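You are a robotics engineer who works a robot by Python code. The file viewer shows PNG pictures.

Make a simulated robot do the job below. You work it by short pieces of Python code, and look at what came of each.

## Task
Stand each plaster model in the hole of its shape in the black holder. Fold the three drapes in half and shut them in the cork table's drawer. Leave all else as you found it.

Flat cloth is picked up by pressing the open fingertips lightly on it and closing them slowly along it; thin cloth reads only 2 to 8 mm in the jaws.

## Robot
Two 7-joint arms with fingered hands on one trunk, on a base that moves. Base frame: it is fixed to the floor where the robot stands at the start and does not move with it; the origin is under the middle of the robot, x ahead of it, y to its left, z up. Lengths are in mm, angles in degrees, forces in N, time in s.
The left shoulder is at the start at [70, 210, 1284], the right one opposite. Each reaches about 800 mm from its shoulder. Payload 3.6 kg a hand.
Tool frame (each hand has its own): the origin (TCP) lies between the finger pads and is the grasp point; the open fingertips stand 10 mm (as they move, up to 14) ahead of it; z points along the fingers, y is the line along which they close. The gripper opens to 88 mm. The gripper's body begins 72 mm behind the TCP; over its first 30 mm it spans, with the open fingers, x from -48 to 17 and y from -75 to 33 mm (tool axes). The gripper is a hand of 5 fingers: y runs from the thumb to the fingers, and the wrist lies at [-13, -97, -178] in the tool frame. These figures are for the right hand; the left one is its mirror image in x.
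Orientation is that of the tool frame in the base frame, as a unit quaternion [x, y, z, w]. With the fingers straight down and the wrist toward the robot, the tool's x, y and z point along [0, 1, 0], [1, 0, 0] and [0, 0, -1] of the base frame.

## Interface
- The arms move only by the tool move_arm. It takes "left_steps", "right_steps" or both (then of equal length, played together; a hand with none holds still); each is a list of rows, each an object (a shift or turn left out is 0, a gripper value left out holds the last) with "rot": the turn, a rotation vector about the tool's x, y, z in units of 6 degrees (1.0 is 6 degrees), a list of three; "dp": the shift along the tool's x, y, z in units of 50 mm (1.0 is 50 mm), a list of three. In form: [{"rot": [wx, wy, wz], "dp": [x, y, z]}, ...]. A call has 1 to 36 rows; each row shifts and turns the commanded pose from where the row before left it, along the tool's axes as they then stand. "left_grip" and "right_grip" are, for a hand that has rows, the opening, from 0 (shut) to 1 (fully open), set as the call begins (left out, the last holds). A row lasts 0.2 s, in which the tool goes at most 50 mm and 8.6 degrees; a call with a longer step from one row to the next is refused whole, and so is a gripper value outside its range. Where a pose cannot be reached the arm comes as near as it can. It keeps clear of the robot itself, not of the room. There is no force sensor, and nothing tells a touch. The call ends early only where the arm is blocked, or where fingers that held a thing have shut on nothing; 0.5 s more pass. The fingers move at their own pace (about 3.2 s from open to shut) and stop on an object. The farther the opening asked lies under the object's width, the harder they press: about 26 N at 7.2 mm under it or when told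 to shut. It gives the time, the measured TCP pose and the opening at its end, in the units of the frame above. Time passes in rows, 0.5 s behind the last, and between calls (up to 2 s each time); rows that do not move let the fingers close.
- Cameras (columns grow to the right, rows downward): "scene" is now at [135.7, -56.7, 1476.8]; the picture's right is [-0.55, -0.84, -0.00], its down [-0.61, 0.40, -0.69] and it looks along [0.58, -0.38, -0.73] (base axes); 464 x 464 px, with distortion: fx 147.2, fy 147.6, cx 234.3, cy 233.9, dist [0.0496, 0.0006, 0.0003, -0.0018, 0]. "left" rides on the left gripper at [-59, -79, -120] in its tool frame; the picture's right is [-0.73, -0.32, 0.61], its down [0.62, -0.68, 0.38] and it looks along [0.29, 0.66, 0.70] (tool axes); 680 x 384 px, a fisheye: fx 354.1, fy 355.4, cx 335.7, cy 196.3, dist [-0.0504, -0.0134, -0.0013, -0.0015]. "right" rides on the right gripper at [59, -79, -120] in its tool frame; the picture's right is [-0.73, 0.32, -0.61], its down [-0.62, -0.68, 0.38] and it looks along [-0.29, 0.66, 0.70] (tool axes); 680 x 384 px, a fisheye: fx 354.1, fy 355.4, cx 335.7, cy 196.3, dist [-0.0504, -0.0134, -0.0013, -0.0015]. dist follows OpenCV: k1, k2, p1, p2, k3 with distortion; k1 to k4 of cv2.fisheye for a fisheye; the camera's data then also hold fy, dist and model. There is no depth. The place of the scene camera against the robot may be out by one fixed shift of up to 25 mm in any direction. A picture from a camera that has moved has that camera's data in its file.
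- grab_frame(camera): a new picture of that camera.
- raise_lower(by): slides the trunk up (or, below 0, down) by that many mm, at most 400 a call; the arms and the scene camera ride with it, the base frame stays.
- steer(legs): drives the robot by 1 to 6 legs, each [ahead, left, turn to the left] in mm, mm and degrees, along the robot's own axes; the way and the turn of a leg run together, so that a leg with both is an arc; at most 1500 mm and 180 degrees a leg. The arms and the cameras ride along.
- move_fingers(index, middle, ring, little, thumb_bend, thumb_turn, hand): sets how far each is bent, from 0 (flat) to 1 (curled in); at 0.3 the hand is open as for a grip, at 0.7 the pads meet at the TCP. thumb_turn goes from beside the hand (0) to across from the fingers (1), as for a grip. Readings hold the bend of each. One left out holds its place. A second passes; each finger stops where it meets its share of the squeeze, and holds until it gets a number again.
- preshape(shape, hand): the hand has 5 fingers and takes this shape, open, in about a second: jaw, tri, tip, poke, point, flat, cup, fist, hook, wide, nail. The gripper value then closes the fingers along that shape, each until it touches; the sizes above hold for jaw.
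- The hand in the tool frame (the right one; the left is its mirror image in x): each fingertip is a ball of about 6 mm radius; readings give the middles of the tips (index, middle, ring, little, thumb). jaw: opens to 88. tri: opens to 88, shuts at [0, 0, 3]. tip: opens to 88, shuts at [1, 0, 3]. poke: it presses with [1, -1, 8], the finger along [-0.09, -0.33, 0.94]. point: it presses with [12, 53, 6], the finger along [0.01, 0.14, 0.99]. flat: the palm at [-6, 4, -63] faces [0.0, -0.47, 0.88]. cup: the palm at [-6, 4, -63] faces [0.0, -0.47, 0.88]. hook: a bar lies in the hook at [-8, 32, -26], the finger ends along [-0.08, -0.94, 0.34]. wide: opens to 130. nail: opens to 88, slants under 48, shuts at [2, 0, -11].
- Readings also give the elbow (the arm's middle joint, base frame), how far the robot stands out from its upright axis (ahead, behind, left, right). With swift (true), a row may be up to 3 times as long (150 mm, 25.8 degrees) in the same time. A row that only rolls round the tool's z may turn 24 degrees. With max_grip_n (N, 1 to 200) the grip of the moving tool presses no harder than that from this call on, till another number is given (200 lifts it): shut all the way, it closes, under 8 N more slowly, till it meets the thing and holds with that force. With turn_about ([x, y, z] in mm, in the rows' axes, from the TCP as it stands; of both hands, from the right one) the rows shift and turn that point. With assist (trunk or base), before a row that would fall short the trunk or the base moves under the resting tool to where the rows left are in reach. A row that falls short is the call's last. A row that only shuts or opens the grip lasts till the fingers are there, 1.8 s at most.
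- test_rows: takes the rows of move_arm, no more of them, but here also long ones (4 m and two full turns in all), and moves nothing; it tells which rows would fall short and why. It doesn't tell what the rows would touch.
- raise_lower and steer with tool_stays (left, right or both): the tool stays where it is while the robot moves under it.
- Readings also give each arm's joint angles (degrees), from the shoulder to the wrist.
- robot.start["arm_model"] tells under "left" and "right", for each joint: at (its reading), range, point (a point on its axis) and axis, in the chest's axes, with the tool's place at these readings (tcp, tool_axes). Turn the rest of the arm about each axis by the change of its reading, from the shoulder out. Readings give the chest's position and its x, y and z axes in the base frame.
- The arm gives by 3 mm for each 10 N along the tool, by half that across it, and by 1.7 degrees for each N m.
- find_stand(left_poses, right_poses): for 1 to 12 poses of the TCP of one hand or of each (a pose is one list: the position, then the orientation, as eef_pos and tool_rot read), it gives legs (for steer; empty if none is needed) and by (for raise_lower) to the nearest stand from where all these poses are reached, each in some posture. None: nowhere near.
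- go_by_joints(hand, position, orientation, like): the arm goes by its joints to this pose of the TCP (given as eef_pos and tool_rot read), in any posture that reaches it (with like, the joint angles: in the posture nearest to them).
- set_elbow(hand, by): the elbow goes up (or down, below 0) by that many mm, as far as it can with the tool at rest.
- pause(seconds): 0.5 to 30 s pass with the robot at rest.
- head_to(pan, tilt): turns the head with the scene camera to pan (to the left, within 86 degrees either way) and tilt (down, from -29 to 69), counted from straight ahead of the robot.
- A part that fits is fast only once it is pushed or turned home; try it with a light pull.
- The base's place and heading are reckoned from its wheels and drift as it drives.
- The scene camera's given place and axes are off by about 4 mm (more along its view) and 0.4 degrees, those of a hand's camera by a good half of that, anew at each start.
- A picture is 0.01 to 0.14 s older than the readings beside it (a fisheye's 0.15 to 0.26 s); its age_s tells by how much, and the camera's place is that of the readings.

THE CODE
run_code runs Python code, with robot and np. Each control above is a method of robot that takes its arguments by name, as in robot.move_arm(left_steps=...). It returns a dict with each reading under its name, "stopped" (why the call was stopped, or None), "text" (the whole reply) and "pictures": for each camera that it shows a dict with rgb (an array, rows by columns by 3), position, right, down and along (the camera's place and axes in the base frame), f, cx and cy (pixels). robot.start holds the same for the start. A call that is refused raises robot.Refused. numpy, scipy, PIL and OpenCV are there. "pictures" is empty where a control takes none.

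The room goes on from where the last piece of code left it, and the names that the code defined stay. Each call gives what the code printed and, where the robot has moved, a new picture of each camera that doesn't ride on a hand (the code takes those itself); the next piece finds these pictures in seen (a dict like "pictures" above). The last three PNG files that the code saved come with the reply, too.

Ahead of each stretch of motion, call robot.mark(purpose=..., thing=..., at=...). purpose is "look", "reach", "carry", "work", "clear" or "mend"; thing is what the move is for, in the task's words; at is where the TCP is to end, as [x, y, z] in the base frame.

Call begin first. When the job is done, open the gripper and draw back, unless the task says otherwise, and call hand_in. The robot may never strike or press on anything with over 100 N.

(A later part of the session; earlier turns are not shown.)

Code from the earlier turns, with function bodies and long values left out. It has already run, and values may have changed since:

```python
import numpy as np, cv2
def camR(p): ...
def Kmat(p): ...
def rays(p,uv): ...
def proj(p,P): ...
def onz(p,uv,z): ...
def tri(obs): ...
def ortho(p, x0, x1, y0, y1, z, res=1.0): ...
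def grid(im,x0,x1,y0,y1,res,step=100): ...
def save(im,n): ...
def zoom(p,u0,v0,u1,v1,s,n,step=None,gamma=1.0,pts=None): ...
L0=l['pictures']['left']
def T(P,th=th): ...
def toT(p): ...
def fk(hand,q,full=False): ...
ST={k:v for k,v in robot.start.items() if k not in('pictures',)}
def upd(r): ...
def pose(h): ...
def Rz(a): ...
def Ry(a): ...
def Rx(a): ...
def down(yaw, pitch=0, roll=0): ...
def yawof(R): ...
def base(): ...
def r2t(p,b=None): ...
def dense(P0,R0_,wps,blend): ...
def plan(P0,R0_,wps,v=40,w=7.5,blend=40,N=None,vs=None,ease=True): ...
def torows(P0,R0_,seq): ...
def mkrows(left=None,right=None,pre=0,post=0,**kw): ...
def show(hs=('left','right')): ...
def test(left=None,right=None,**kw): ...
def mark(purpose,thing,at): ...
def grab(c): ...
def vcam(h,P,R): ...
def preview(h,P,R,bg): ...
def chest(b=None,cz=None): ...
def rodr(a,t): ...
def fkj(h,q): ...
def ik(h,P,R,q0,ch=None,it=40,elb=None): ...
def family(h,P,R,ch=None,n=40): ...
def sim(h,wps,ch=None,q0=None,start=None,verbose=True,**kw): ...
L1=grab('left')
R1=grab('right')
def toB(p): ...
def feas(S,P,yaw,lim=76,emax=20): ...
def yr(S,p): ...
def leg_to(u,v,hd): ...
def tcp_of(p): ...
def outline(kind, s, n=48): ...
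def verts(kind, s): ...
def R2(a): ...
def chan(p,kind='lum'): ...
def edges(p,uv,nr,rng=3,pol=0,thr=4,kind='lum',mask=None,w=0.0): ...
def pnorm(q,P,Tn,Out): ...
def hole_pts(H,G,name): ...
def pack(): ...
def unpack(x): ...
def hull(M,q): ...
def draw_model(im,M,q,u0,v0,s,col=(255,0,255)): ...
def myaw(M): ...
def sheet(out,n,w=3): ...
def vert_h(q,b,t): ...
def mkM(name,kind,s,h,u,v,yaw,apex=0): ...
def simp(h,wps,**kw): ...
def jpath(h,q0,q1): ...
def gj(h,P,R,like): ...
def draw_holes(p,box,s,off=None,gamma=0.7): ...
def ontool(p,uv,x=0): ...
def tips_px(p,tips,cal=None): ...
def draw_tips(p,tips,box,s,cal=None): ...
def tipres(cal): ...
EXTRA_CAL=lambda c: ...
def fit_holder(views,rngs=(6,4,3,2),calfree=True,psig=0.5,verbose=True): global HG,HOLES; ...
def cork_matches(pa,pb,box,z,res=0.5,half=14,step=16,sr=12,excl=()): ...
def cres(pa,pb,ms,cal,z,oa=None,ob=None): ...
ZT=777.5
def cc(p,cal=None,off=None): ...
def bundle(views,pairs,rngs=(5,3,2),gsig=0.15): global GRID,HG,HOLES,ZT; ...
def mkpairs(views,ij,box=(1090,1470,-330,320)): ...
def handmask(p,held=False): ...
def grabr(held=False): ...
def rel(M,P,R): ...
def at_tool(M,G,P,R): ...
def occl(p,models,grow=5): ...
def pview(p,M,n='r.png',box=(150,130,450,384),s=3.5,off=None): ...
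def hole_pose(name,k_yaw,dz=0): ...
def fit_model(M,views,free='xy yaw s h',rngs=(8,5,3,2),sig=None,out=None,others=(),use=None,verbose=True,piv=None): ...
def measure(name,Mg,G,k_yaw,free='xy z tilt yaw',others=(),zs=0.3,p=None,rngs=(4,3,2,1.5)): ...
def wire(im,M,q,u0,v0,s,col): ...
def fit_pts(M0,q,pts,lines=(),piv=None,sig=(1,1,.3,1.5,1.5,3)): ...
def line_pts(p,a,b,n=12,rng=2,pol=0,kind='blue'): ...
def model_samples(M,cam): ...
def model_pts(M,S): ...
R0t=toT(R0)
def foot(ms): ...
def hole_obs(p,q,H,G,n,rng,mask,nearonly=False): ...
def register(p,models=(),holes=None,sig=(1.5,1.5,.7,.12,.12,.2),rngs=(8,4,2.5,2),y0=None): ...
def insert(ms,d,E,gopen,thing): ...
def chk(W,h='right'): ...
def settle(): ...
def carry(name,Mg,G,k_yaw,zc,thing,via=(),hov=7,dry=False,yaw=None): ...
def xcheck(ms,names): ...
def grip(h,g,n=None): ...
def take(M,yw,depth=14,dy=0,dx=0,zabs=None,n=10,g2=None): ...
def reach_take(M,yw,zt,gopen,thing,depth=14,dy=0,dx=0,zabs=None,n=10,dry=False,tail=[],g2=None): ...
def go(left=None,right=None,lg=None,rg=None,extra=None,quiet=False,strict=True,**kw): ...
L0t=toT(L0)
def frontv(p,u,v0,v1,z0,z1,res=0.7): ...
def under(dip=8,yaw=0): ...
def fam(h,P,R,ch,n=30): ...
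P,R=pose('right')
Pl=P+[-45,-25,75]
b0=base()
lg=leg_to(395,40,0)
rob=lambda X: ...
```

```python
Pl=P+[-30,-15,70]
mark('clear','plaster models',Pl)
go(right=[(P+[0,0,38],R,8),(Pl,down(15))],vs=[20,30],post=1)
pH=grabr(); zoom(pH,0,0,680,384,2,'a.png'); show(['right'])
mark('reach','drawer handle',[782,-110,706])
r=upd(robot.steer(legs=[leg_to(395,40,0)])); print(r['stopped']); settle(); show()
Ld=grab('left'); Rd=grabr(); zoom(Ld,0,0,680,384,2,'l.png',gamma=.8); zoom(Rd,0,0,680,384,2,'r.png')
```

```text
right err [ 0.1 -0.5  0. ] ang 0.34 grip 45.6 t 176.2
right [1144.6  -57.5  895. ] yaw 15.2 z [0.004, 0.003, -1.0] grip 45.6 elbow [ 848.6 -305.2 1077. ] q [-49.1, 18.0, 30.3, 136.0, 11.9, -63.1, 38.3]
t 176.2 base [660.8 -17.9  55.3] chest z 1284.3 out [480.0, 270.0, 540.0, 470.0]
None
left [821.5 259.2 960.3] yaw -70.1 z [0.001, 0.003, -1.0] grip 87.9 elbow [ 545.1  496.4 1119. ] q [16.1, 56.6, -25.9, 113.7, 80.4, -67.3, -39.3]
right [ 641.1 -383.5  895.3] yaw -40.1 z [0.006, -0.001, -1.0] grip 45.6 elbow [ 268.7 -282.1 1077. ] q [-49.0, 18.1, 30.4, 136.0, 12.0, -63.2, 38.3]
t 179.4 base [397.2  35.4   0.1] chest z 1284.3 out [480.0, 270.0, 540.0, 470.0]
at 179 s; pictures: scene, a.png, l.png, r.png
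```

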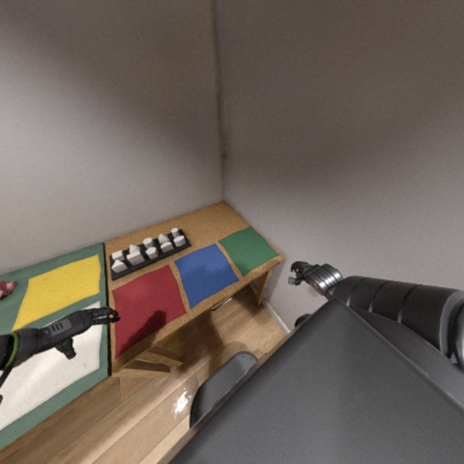

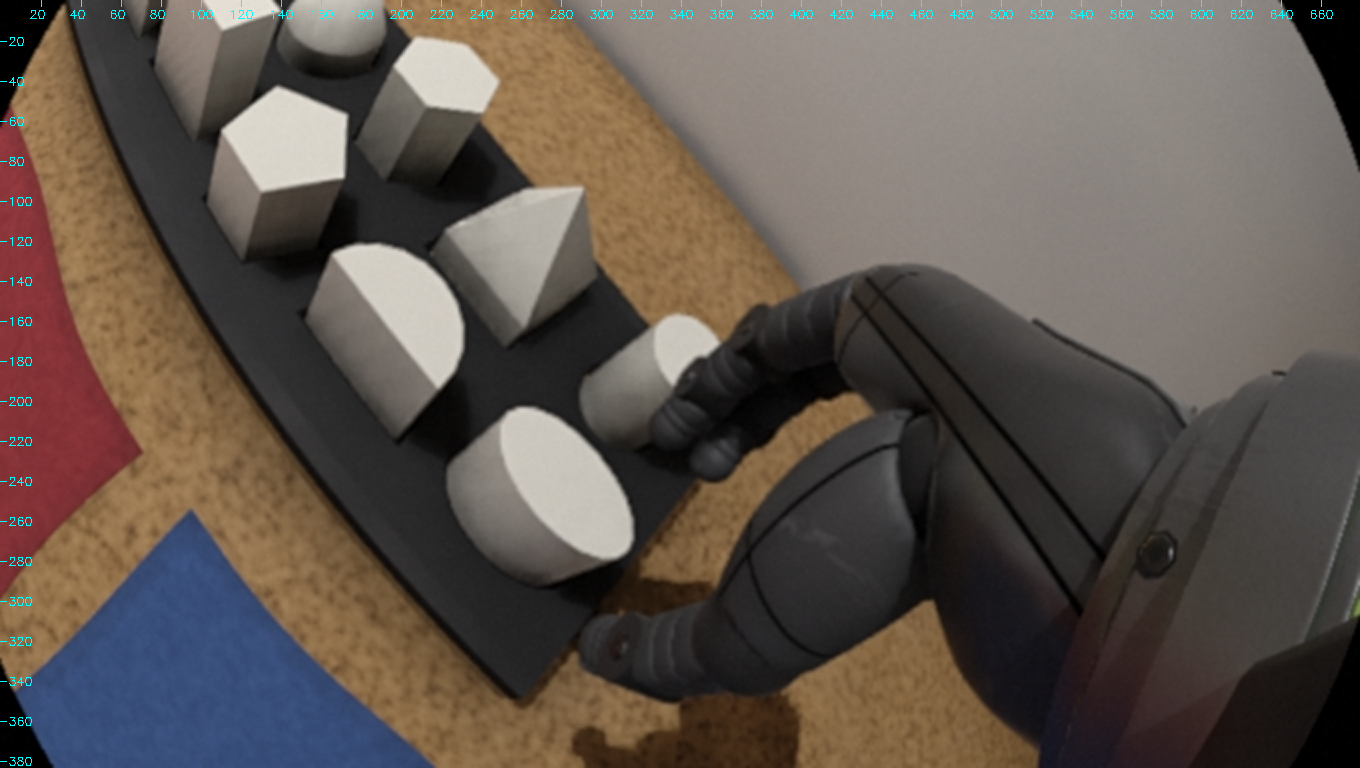

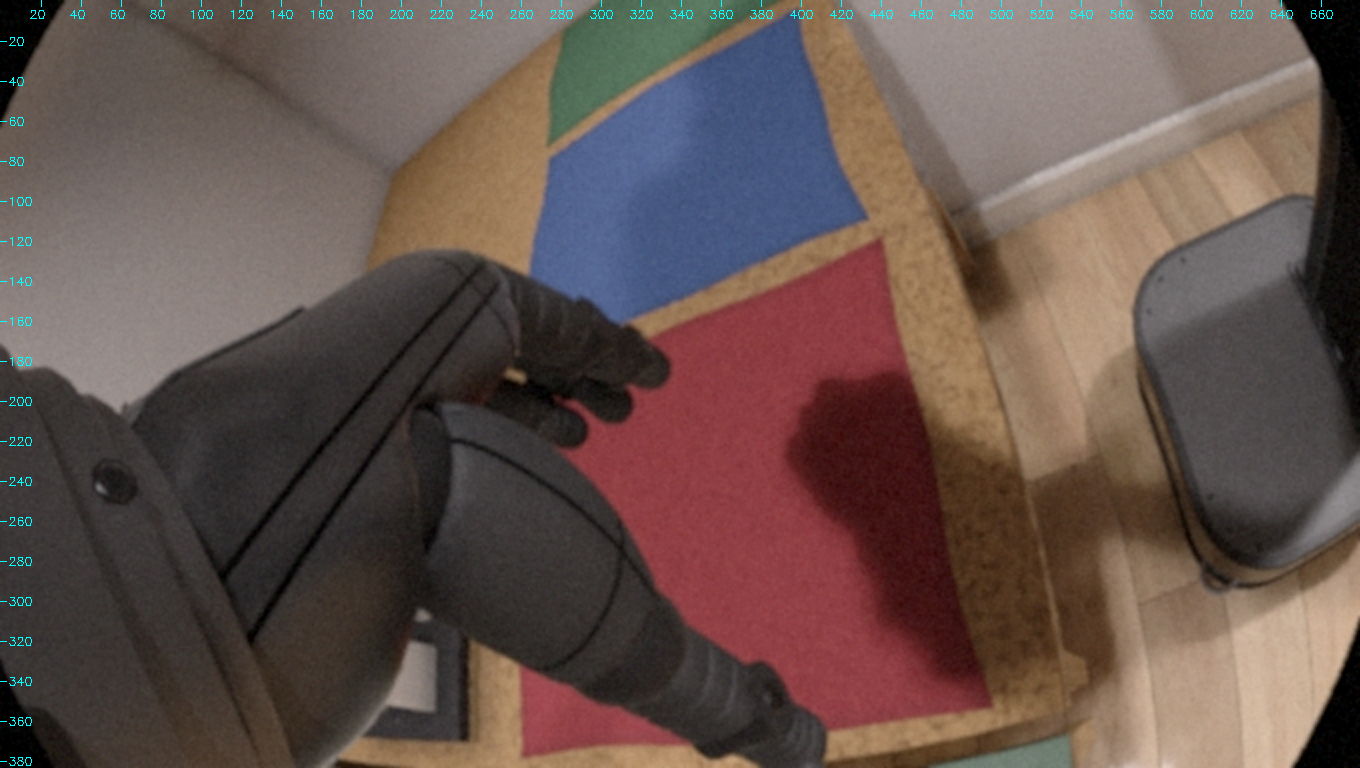

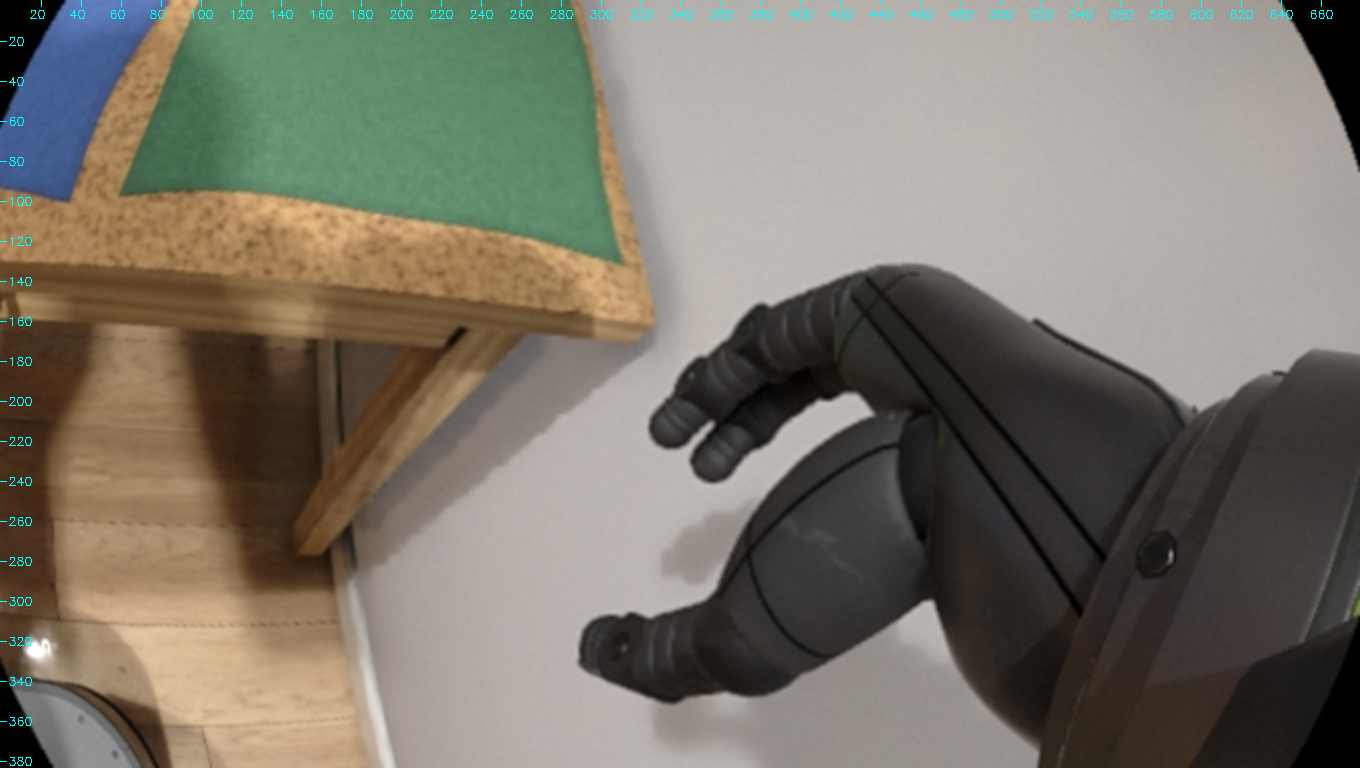

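```python
Ld['tips']=ST['left_fingertips']
save(np.hstack([draw_tips(Ld,Ld['tips'],(255,150,355,240),7),draw_tips(Ld,Ld['tips'],(330,294,430,384),7)]),'a.png')
b=(740,1180,-540,340)
Sd=toT(seen['scene']); Sd['cam']='scene'
save(np.vstack([grid(ortho(cc(p),*b,ZT+1,0.8),*b,0.8,50) for p in(Ld,Rd)]),'b.png')
q=cc(Rd); print('edge',onz(q,[(2,130),(160,140),(327,161)],ZT)); print('skirting',onz(q,[(168,300),(185,380)],0))
```

```text
edge [[ 770.6 -188.8  778.8]
 [ 771.  -337.2  778.8]
 [ 769.3 -505.9  778.8]]
skirting [[ 741.3 -503.5    0. ]
 [ 503.7 -506.3    0. ]]
at 179 s; pictures: a.png, b.png
```

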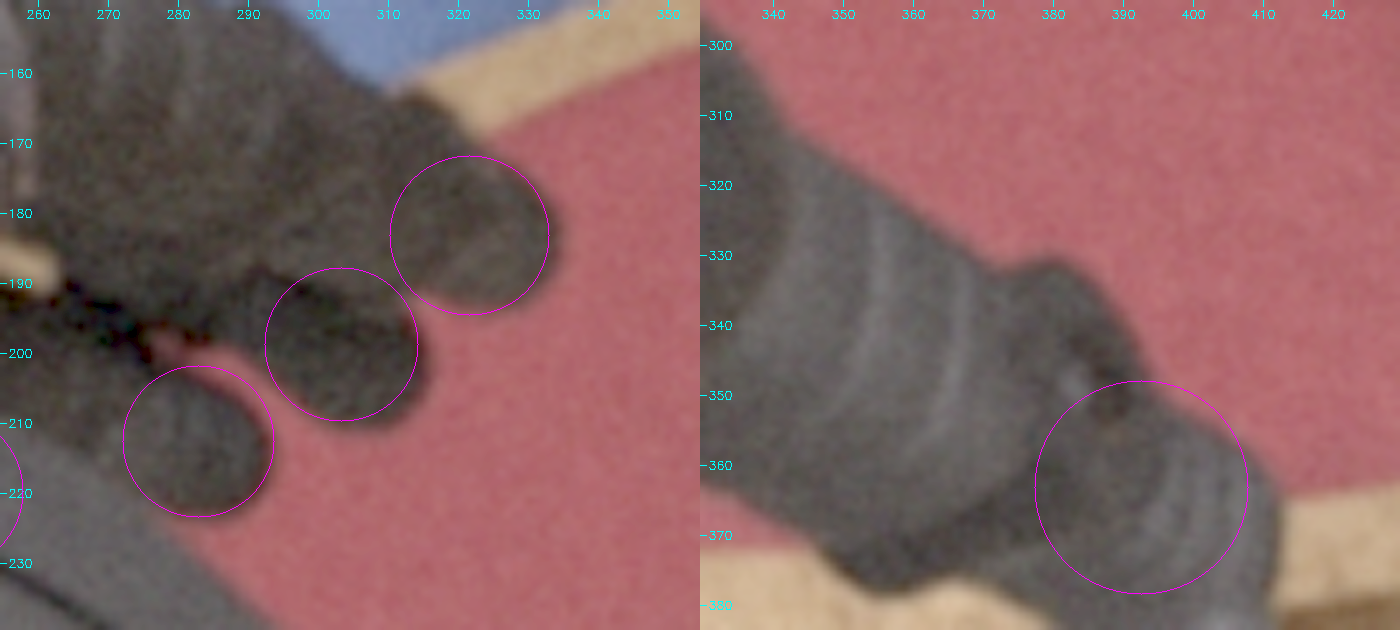

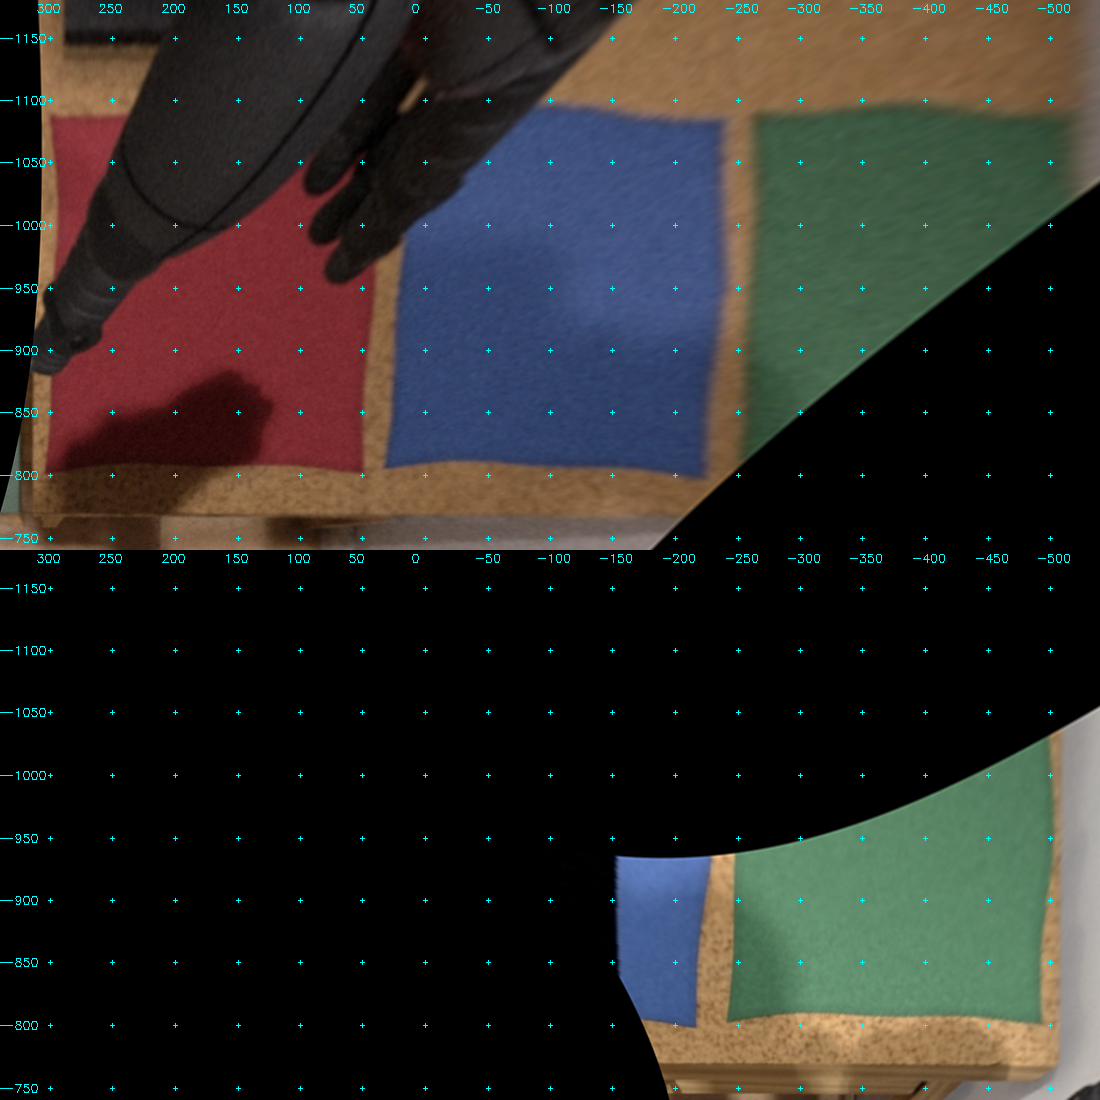

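```python
Ppre=np.array([705,-115,708.]); Ru=under(8); q0=np.array(ST['right_joint angles'])
for g in([-35,15,-10,95,-30,-25,-130],[-40,25,-25,95,-60,-30,-95],[-30,5,-5,95,-10,-25,-160]):
    q,e,pts=ik('right',Ppre,Ru,g,it=80); J=jpath('right',q0,q); Ps=np.array([a[0] for a in J])
    print(np.round(q),round(e,1),'elb',np.round(pts[3]),'tcp',np.round(Ps.min(0)),np.round(Ps.max(0)),'elbow minv %.0f'%min(a[2][3][1] for a in J))
    simp('right',[([776,-115,706],Ru),([470,-115,706],Ru),([420,-115,706],Ru)],q0=q,start=(Ppre,Ru))
```

```text
[ -33.   -0.  -12.   89.  -48.  -16. -131.] 0.0 elb [ 323. -164. 1013.] tcp [ 630. -386.  708.] [ 705. -115.  897.] elbow minv -280
   [ 776 -115  706] yaw  180 err 0.0 q [ -21.    3.  -17.   83.  -39.  -22. -133.] elb [ 383. -181.  989.] margin j2 24
   [ 470 -115  706] yaw  180 err 0.2 q [ -58.  -22.   14.   82.  -44.   28. -157.] elb [ 239.  -62. 1108.] margin j2 1
   [ 420 -115  706] yaw  180 err 0.0 q [ -60.  -23.   18.   76.  -42.   37. -162.] elb [ 234.  -60. 1115.] margin j2 0
[ -27.   16.  -32.   89.  -56.  -31. -103.] 0.1 elb [ 356. -241. 1007.] tcp [ 639. -382.  708.] [ 708. -115.  897.] elbow minv -280
   [ 776 -115  706] yaw  180 err 0.0 q [ -15.   16.  -34.   83.  -44.  -32. -110.] elb [ 412. -238.  990.] margin j2 39
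   [ 470 -115  706] yaw  180 err 0.1 q [ -49.   19.  -39.   82. -105.  -42.  -55.] elb [ 257. -250. 1074.] margin j1 17
   [ 420 -115  706] yaw  180 err 0.0 q [ -51.   18.  -43.   76. -111.  -49.  -47.] elb [ 250. -249. 1080.] margin j1 15
[ -34.   -9.   -3.   89.  -26.  -11. -162.] 0.0 elb [ 320. -123. 1018.] tcp [ 625. -384.  708.] [ 705. -115.  897.] elbow minv -280
   [ 776 -115  706] yaw  180 err 0.0 q [ -23.   -7.   -4.   83.  -24.  -17. -162.] elb [ 375. -131.  994.] margin j7 10
   [ 470 -115  706] yaw  180 err 0.0 q [ -59.  -17.    8.   82.  -29.   25. -168.] elb [ 229.  -85. 1108.] margin j7 4
   [ 420 -115  706] yaw  180 err 0.0 q [ -61.  -17.   10.   76.  -28.   33. -170.] elb [ 223.  -84. 1117.] margin j7 2
at 179 s; pictures: none, as the robot has not moved
```

```python
gj('right',Ppre,Ru,[-27,16,-32,89,-56,-31,-103])
upd(robot.preshape(shape='jaw',hand='right')); show(['right'])
ph1=grabr(); zoom(ph1,0,0,680,384,2,'r.png',gamma=.8)
```

```text
right [ 705.  -114.9  708.5] yaw 179.1 z [0.99, -0.001, -0.138] grip 81.6 elbow [ 357.2 -244.6 1007. ] q [-26.7, 16.5, -32.8, 89.3, -56.7, -31.7, -101.4]
t 182.9 base [397.2  35.4   0.1] chest z 1284.6 out [480.0, 270.0, 540.0, 360.0]
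at 183 s; pictures: scene, r.png
```

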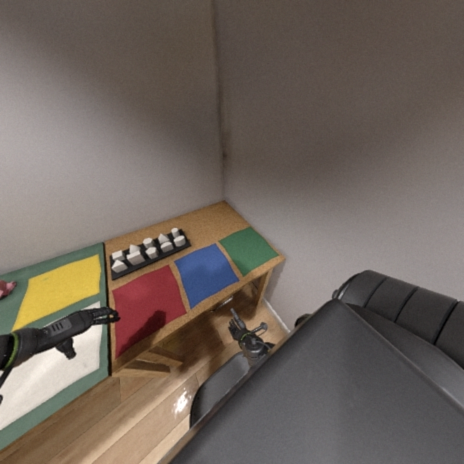

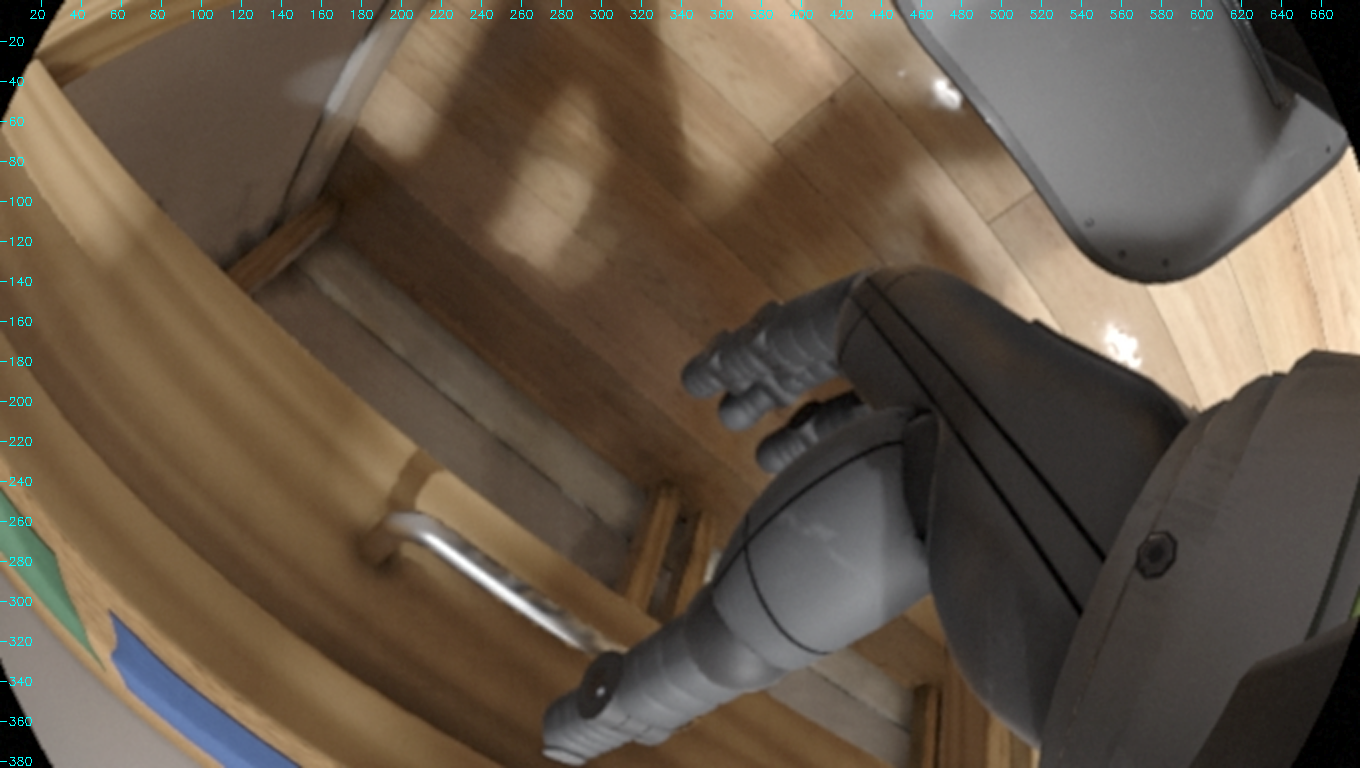

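```python
q=cc(ph1); print(q['position'])
def onu(p,uv,u):
    d=rays(p,uv); t=(u-p['position'][0])/d[:,0]; return p['position']+d*t[:,None]
zoom(ph1,150,200,330,345,6,'a.png',step=10,gamma=.7)
save(np.vstack([frontv(q,u,-300,0,640,800,0.4) for u in(772,808)]),'b.png')
print('bar',onu(q,[(215,266),(260,296.5),(295,319.5)],772))
a_,b_=cc(R0t),cc(R1)
for p_,uv in((a_,[(305,40),(345,94)]),(b_,[(275,146),(314,188)]),(cc(L0t),[(570,160),(610,142)])):
    X=onu(p_,uv,777); print(p_['position'],X)
```

```text
[ 596.6 -179.7  805.2]
bar [[ 772.  -150.6  704.9]
 [ 772.  -118.3  703.9]
 [ 772.   -91.4  703.7]]
[ 411.5 -222.3  941.7] [[ 777.   -53.7  702.7]
 [ 777.  -144.2  701.8]]
[ 427.2  -80.1 1071. ] [[ 777.   -56.3  701.9]
 [ 777.  -138.8  703.9]]
[ 501.2   39.3 1253.6] [[ 777.   -51.7  712. ]
 [ 777.  -140.3  710.4]]
at 183 s; pictures: a.png, b.png
```

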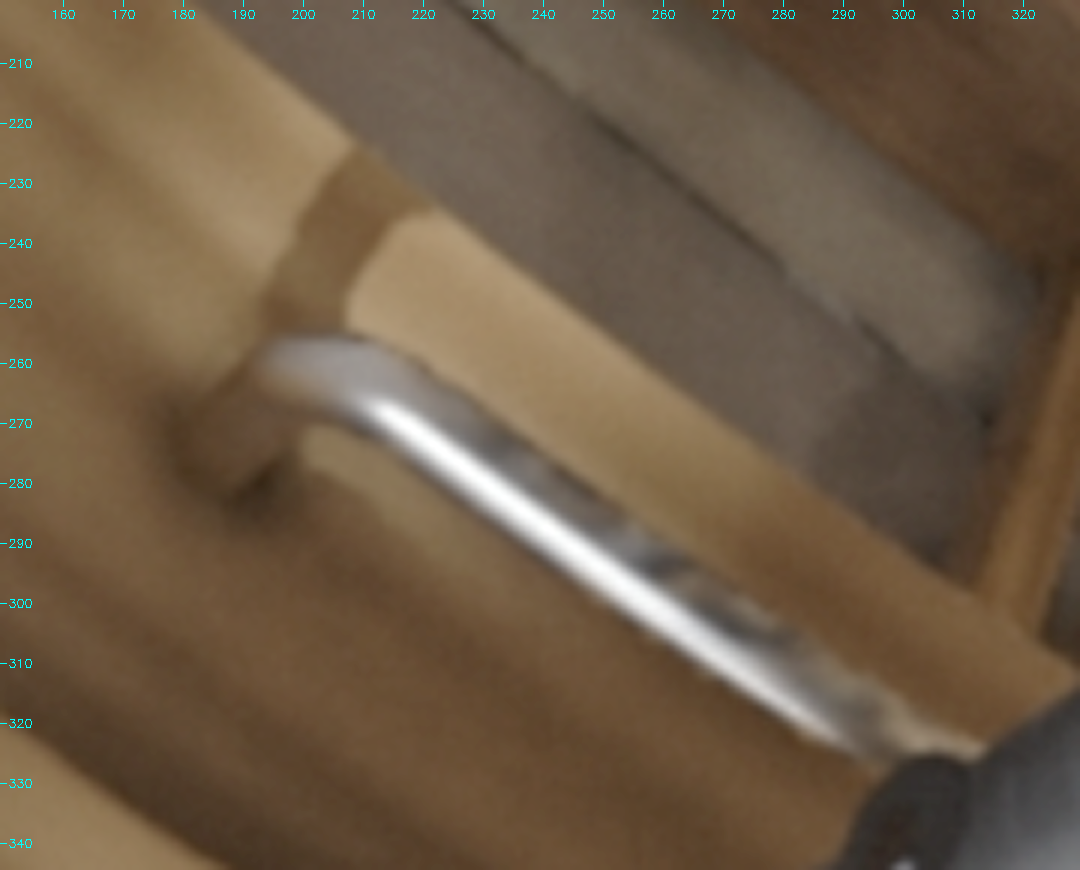

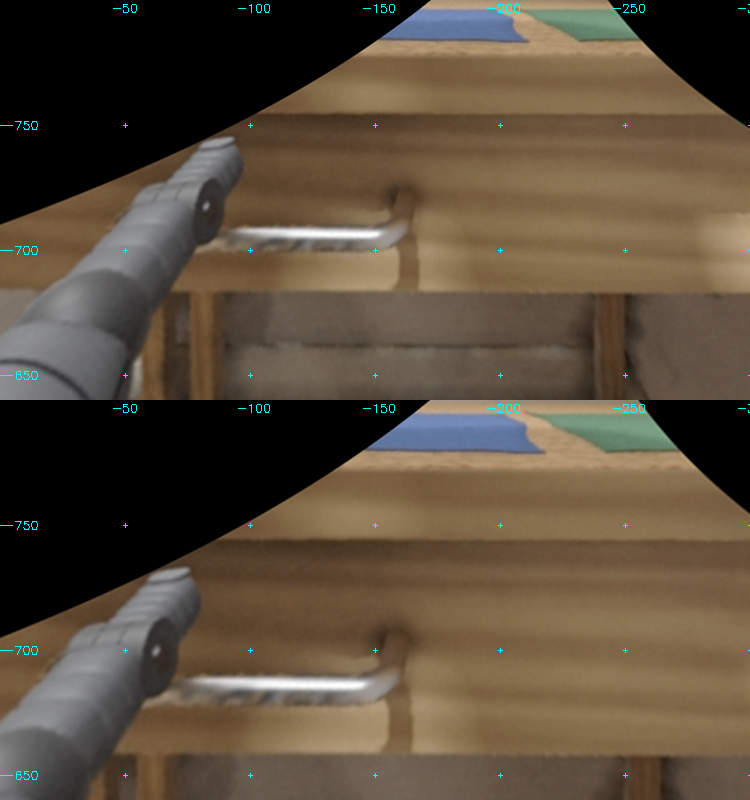

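```python
Ph=np.array([776,-118,704.])
go(right=[([735,-117,705],Ru,15),(Ph,Ru)],v=11,rg=0.36,pre=1)
grip('right',0,200)
ph2=grabr(); zoom(ph2,150,130,450,384,3.5,'r.png',gamma=.7); print(ST['right_fingertips']); show(['right'])
```

```text
right err [-0.7  0.3 -0.9] ang 0.25 grip 30.6 t 186.5
right width 3.0 tips [[4.5, 5.1, 2.1], [-8.0, 4.7, 3.2], [0.3, -5.4, 1.8]] t 188.5
[[4.5, 5.1, 2.1], [-8.0, 4.7, 3.2], [-22.1, 7.4, 0.1], [-35.2, 5.6, -9.8], [0.3, -5.4, 1.8]]
right [ 777.5 -117.5  703.3] yaw -173.8 z [0.99, 0.007, -0.141] grip 3.0 elbow [ 415.7 -244.6  990. ] q [-14.9, 16.6, -35.1, 82.9, -45.1, -32.6, -108.8]
t 188.5 base [397.2  35.4   0.1] chest z 1284.6 out [480.0, 270.0, 540.0, 360.0]
at 189 s; pictures: scene, r.png
```

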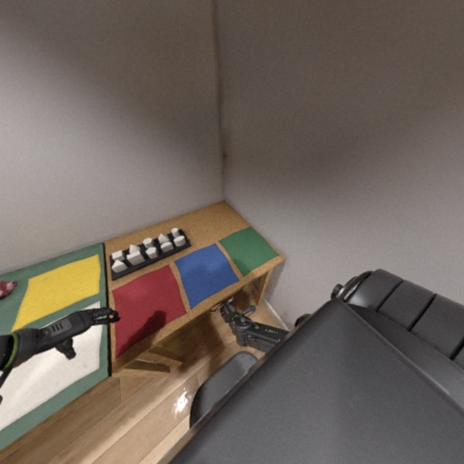

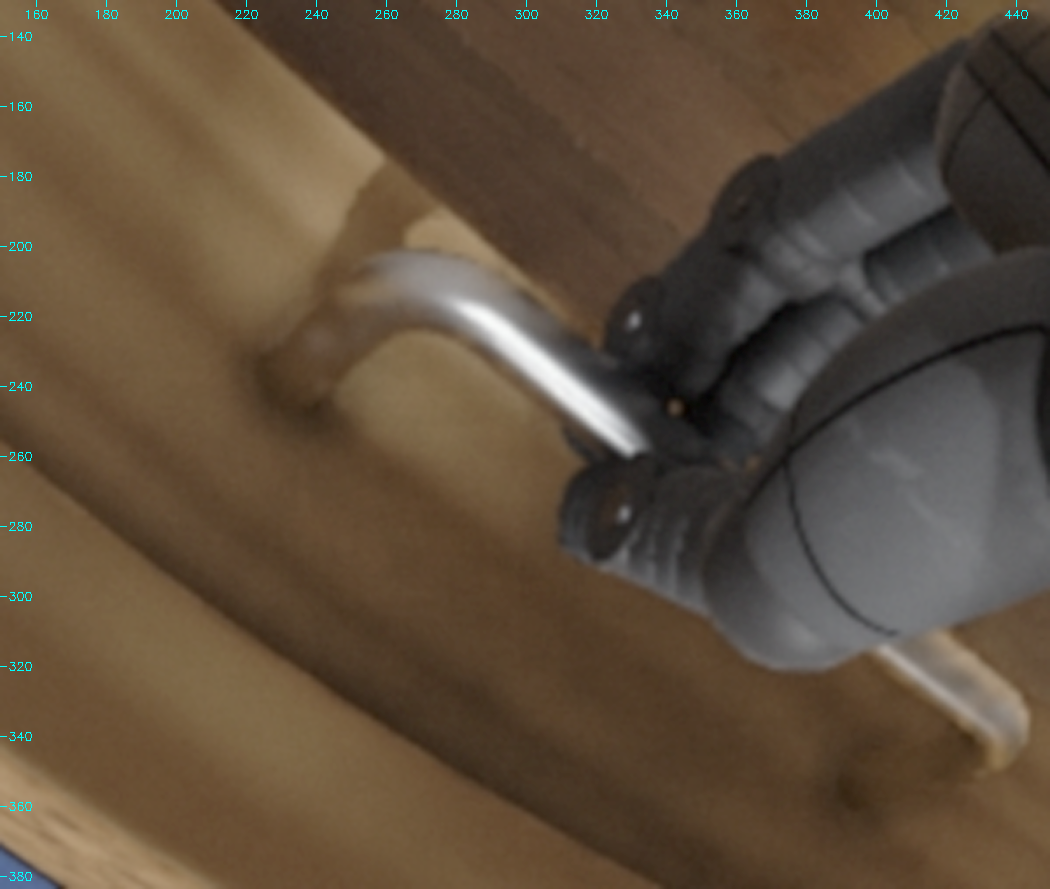

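```python
P,R=pose('right'); PH0=P.copy()
mark('work',"cork table's drawer",P+[-300,0,0])
go(right=[(P+[-20,0,0],R,0),(P+[-230,0,0],R)],vs=[8,20],post=1,strict=False)
pd1=grabr(); zoom(pd1,0,0,680,384,2,'r.png',gamma=.7); show(['right']); print(ST['right_fingertips'])
Ld1=grab('left'); zoom(Ld1,0,0,680,384,2,'l.png',gamma=.7)
```

```text
right err [0.3 1.9 0.3] ang 0.16 grip 0.9 t 191.9
right [ 547.8 -115.6  703.6] yaw -173.9 z [0.99, 0.006, -0.139] grip 0.9 elbow [ 281.5 -253.  1054. ] q [-43.7, 18.4, -36.5, 87.3, -91.6, -36.3, -69.6]
t 191.9 base [397.2  35.4   0.1] chest z 1284.1 out [480.0, 270.0, 540.0, 360.0]
[[5.2, 4.9, 3.0], [-10.7, 3.7, 3.1], [-22.1, 7.4, 0.1], [-34.2, 7.2, -11.0], [1.1, -5.0, 1.5]]
at 192 s; pictures: scene, r.png, l.png
```

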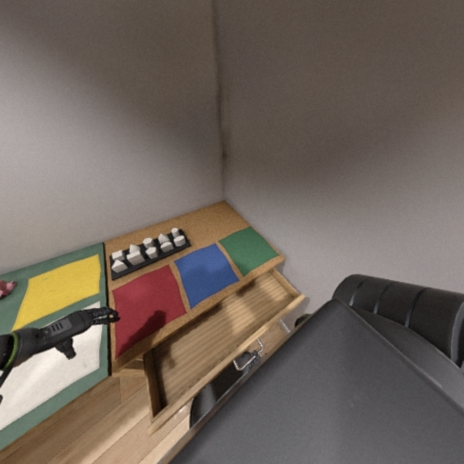

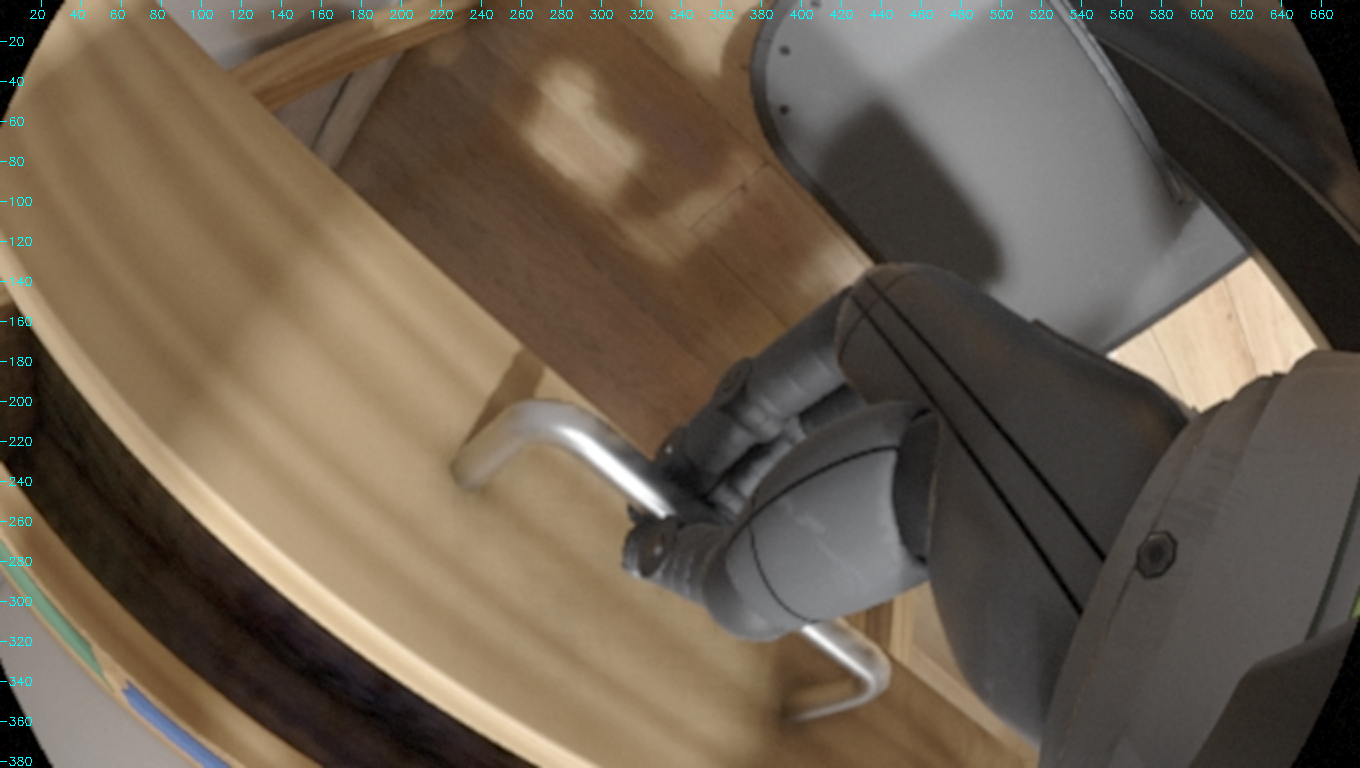

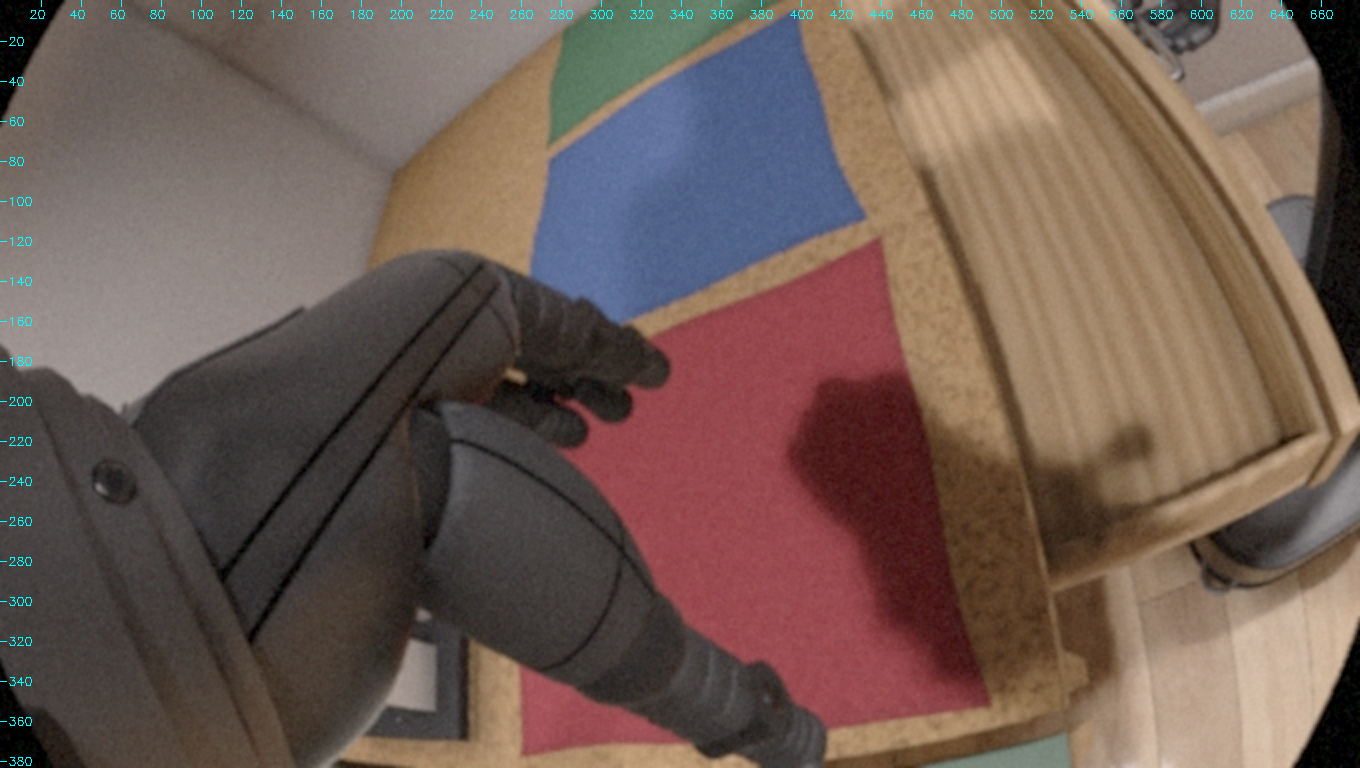

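```python
P,R=pose('right'); chk([(P+[-100,0.8,0],R)])
go(right=[(P+[-100,0.8,0],R)],v=9,post=1,strict=False); settle()
show(['right']); print(ST['right_fingertips'])
pd2=grabr(); Ld2=grab('left'); zoom(Ld2,300,0,680,384,2.5,'l.png',gamma=.7); zoom(pd2,0,0,680,384,2,'r.png',gamma=.7)
```

```text
[ 448. -115.  704.] yaw -174 err 0.0 q [ -48.   20.  -44.   78. -105.  -47.  -52.] elb [ 261. -255. 1073.] margin j1 18
right hand would fall short: row 1, 2, 3 (row 1: the arm would meet the robot's body; short by 19.0 mm and 0.0 degrees; no clear posture reaches the last pose from here; it does with the base 71.0 mm ahead and 71.0 to the left; it does with the tool turned by [5.0, 9.0, 10.0] degrees about the base axes; with assist the robot looks for a place from which the rows are in reach)
right err [85.  -0.8 -0.2] ang 0.20 grip 1.2 t 193.0
right [ 532.8 -115.6  703.2] yaw -174.2 z [0.99, 0.011, -0.139] grip 0.6 elbow [ 278.1 -255.3 1057. ] q [-44.5, 19.0, -37.8, 86.3, -94.1, -37.8, -66.5]
t 193.5 base [397.2  35.4   0.1] chest z 1284.1 out [480.0, 270.0, 540.0, 370.0]
[[8.7, 3.9, 1.9], [-9.2, 3.1, 2.2], [-23.3, 6.5, -1.1], [-35.9, 6.9, -10.8], [-0.1, -4.9, 0.7]]
at 194 s; pictures: scene, l.png, r.png
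```

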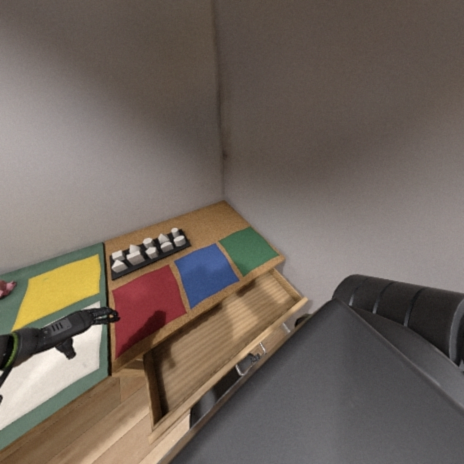

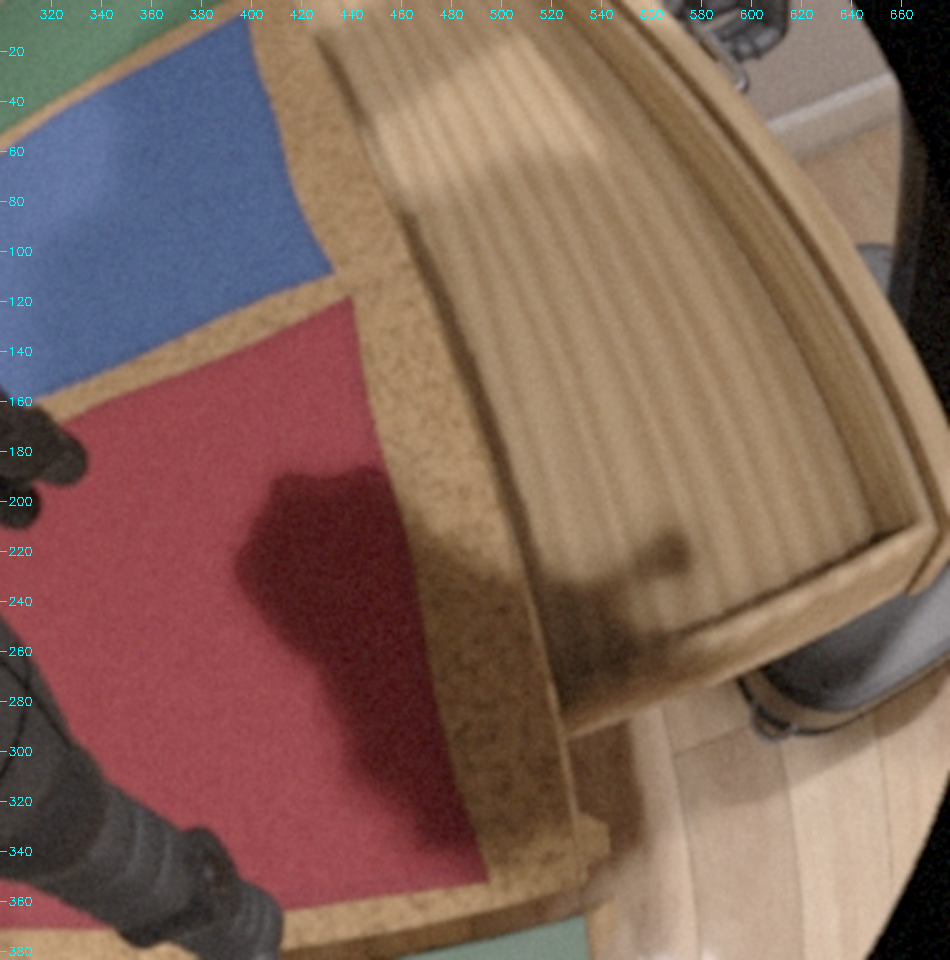

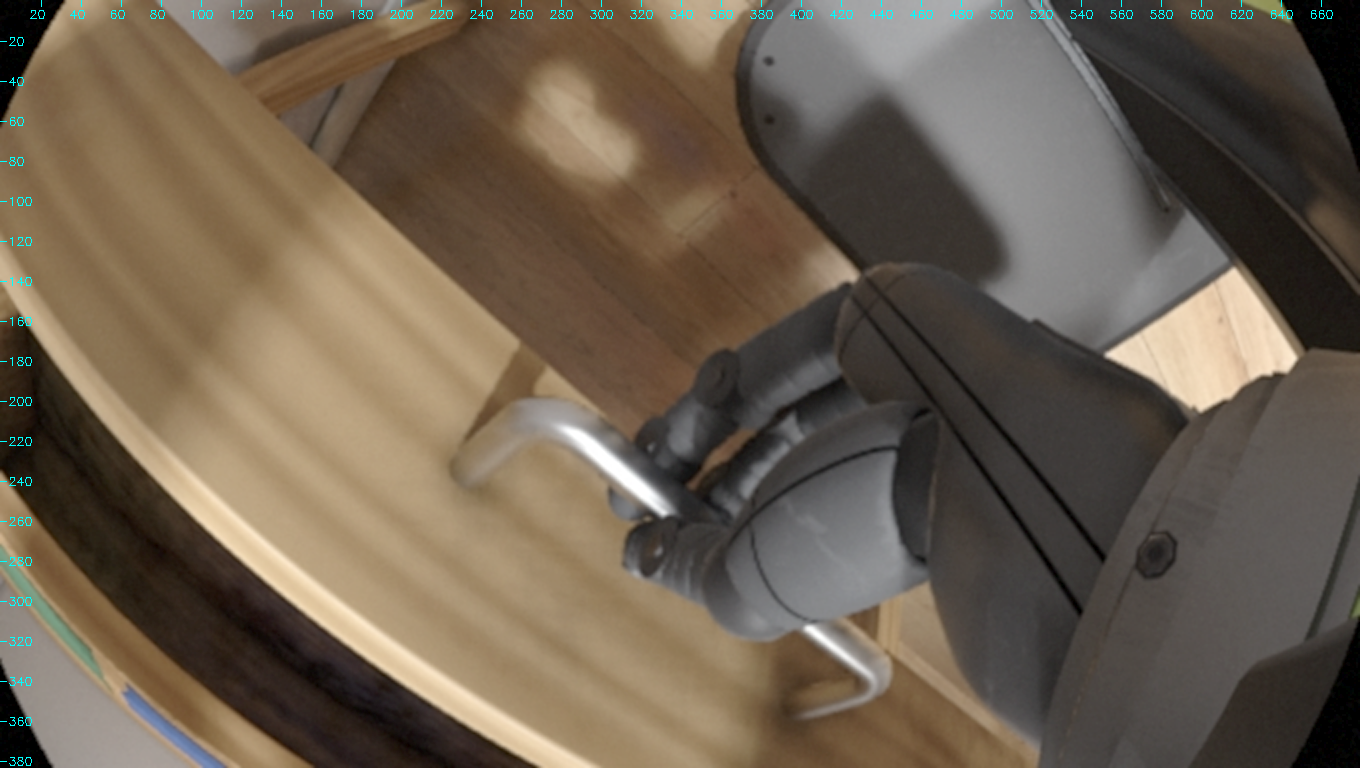

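```python
P,R=pose('right')
for yw,dip in((8,8),(11,8),(14,8),(11,16),(14,16)):
    W=[(P+[-15,0,0],under(8+(dip-8)*.6,yw*.6),0),(P+[-40,0.3,0],under(dip,yw),0),(P+[-85,0.7,0],under(dip,yw))]
    r=robot.test_rows(**mkrows(right=W,v=10,w=3)); print(yw,dip,r['text'].split('right fingertips')[0].strip()[:220])
```

```text
8 8 every row is in reach
11 8 every row is in reach
14 8 every row is in reach
11 16 every row is in reach
14 16 every row is in reach
at 194 s; pictures: scene
```

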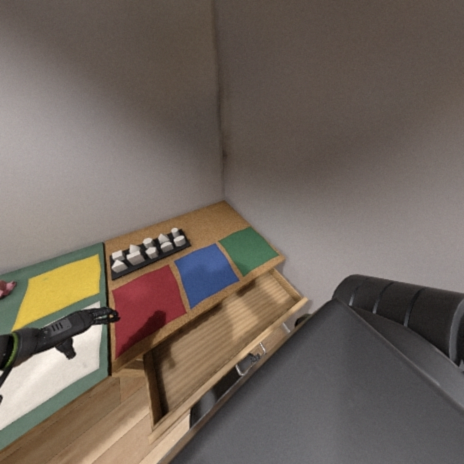

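```python
W=[(P+[-15,0,0],under(8,5.5),0),(P+[-40,0.3,0],under(8,9),0),(P+[-85,0.7,0],under(8,9))]
go(right=W,v=9,w=3,post=1,strict=False); settle()
show(['right']); print(ST['right_fingertips'])
pd2=grabr(); Ld2=grab('left'); zoom(Ld2,300,0,680,384,2.5,'l.png',gamma=.7); zoom(pd2,0,0,680,384,2,'r.png',gamma=.7)
```

```text
right err [ 0.3  0.7 -0.2] ang 0.55 grip 0.0 t 196.2
right [ 447.9 -114.1  702.9] yaw -172.2 z [0.979, 0.146, -0.142] grip 0.0 elbow [ 271.8 -278.9 1073. ] q [-47.0, 24.3, -47.1, 79.3, -107.0, -44.4, -52.3]
t 196.7 base [397.2  35.4   0.1] chest z 1284.2 out [480.0, 270.0, 540.0, 400.0]
[[4.9, 2.6, 2.6], [-7.0, 0.0, 1.6], [-23.3, 6.5, -1.1], [-35.9, 6.9, -10.8], [-0.3, -2.1, 0.2]]
at 197 s; pictures: scene, l.png, r.png
```

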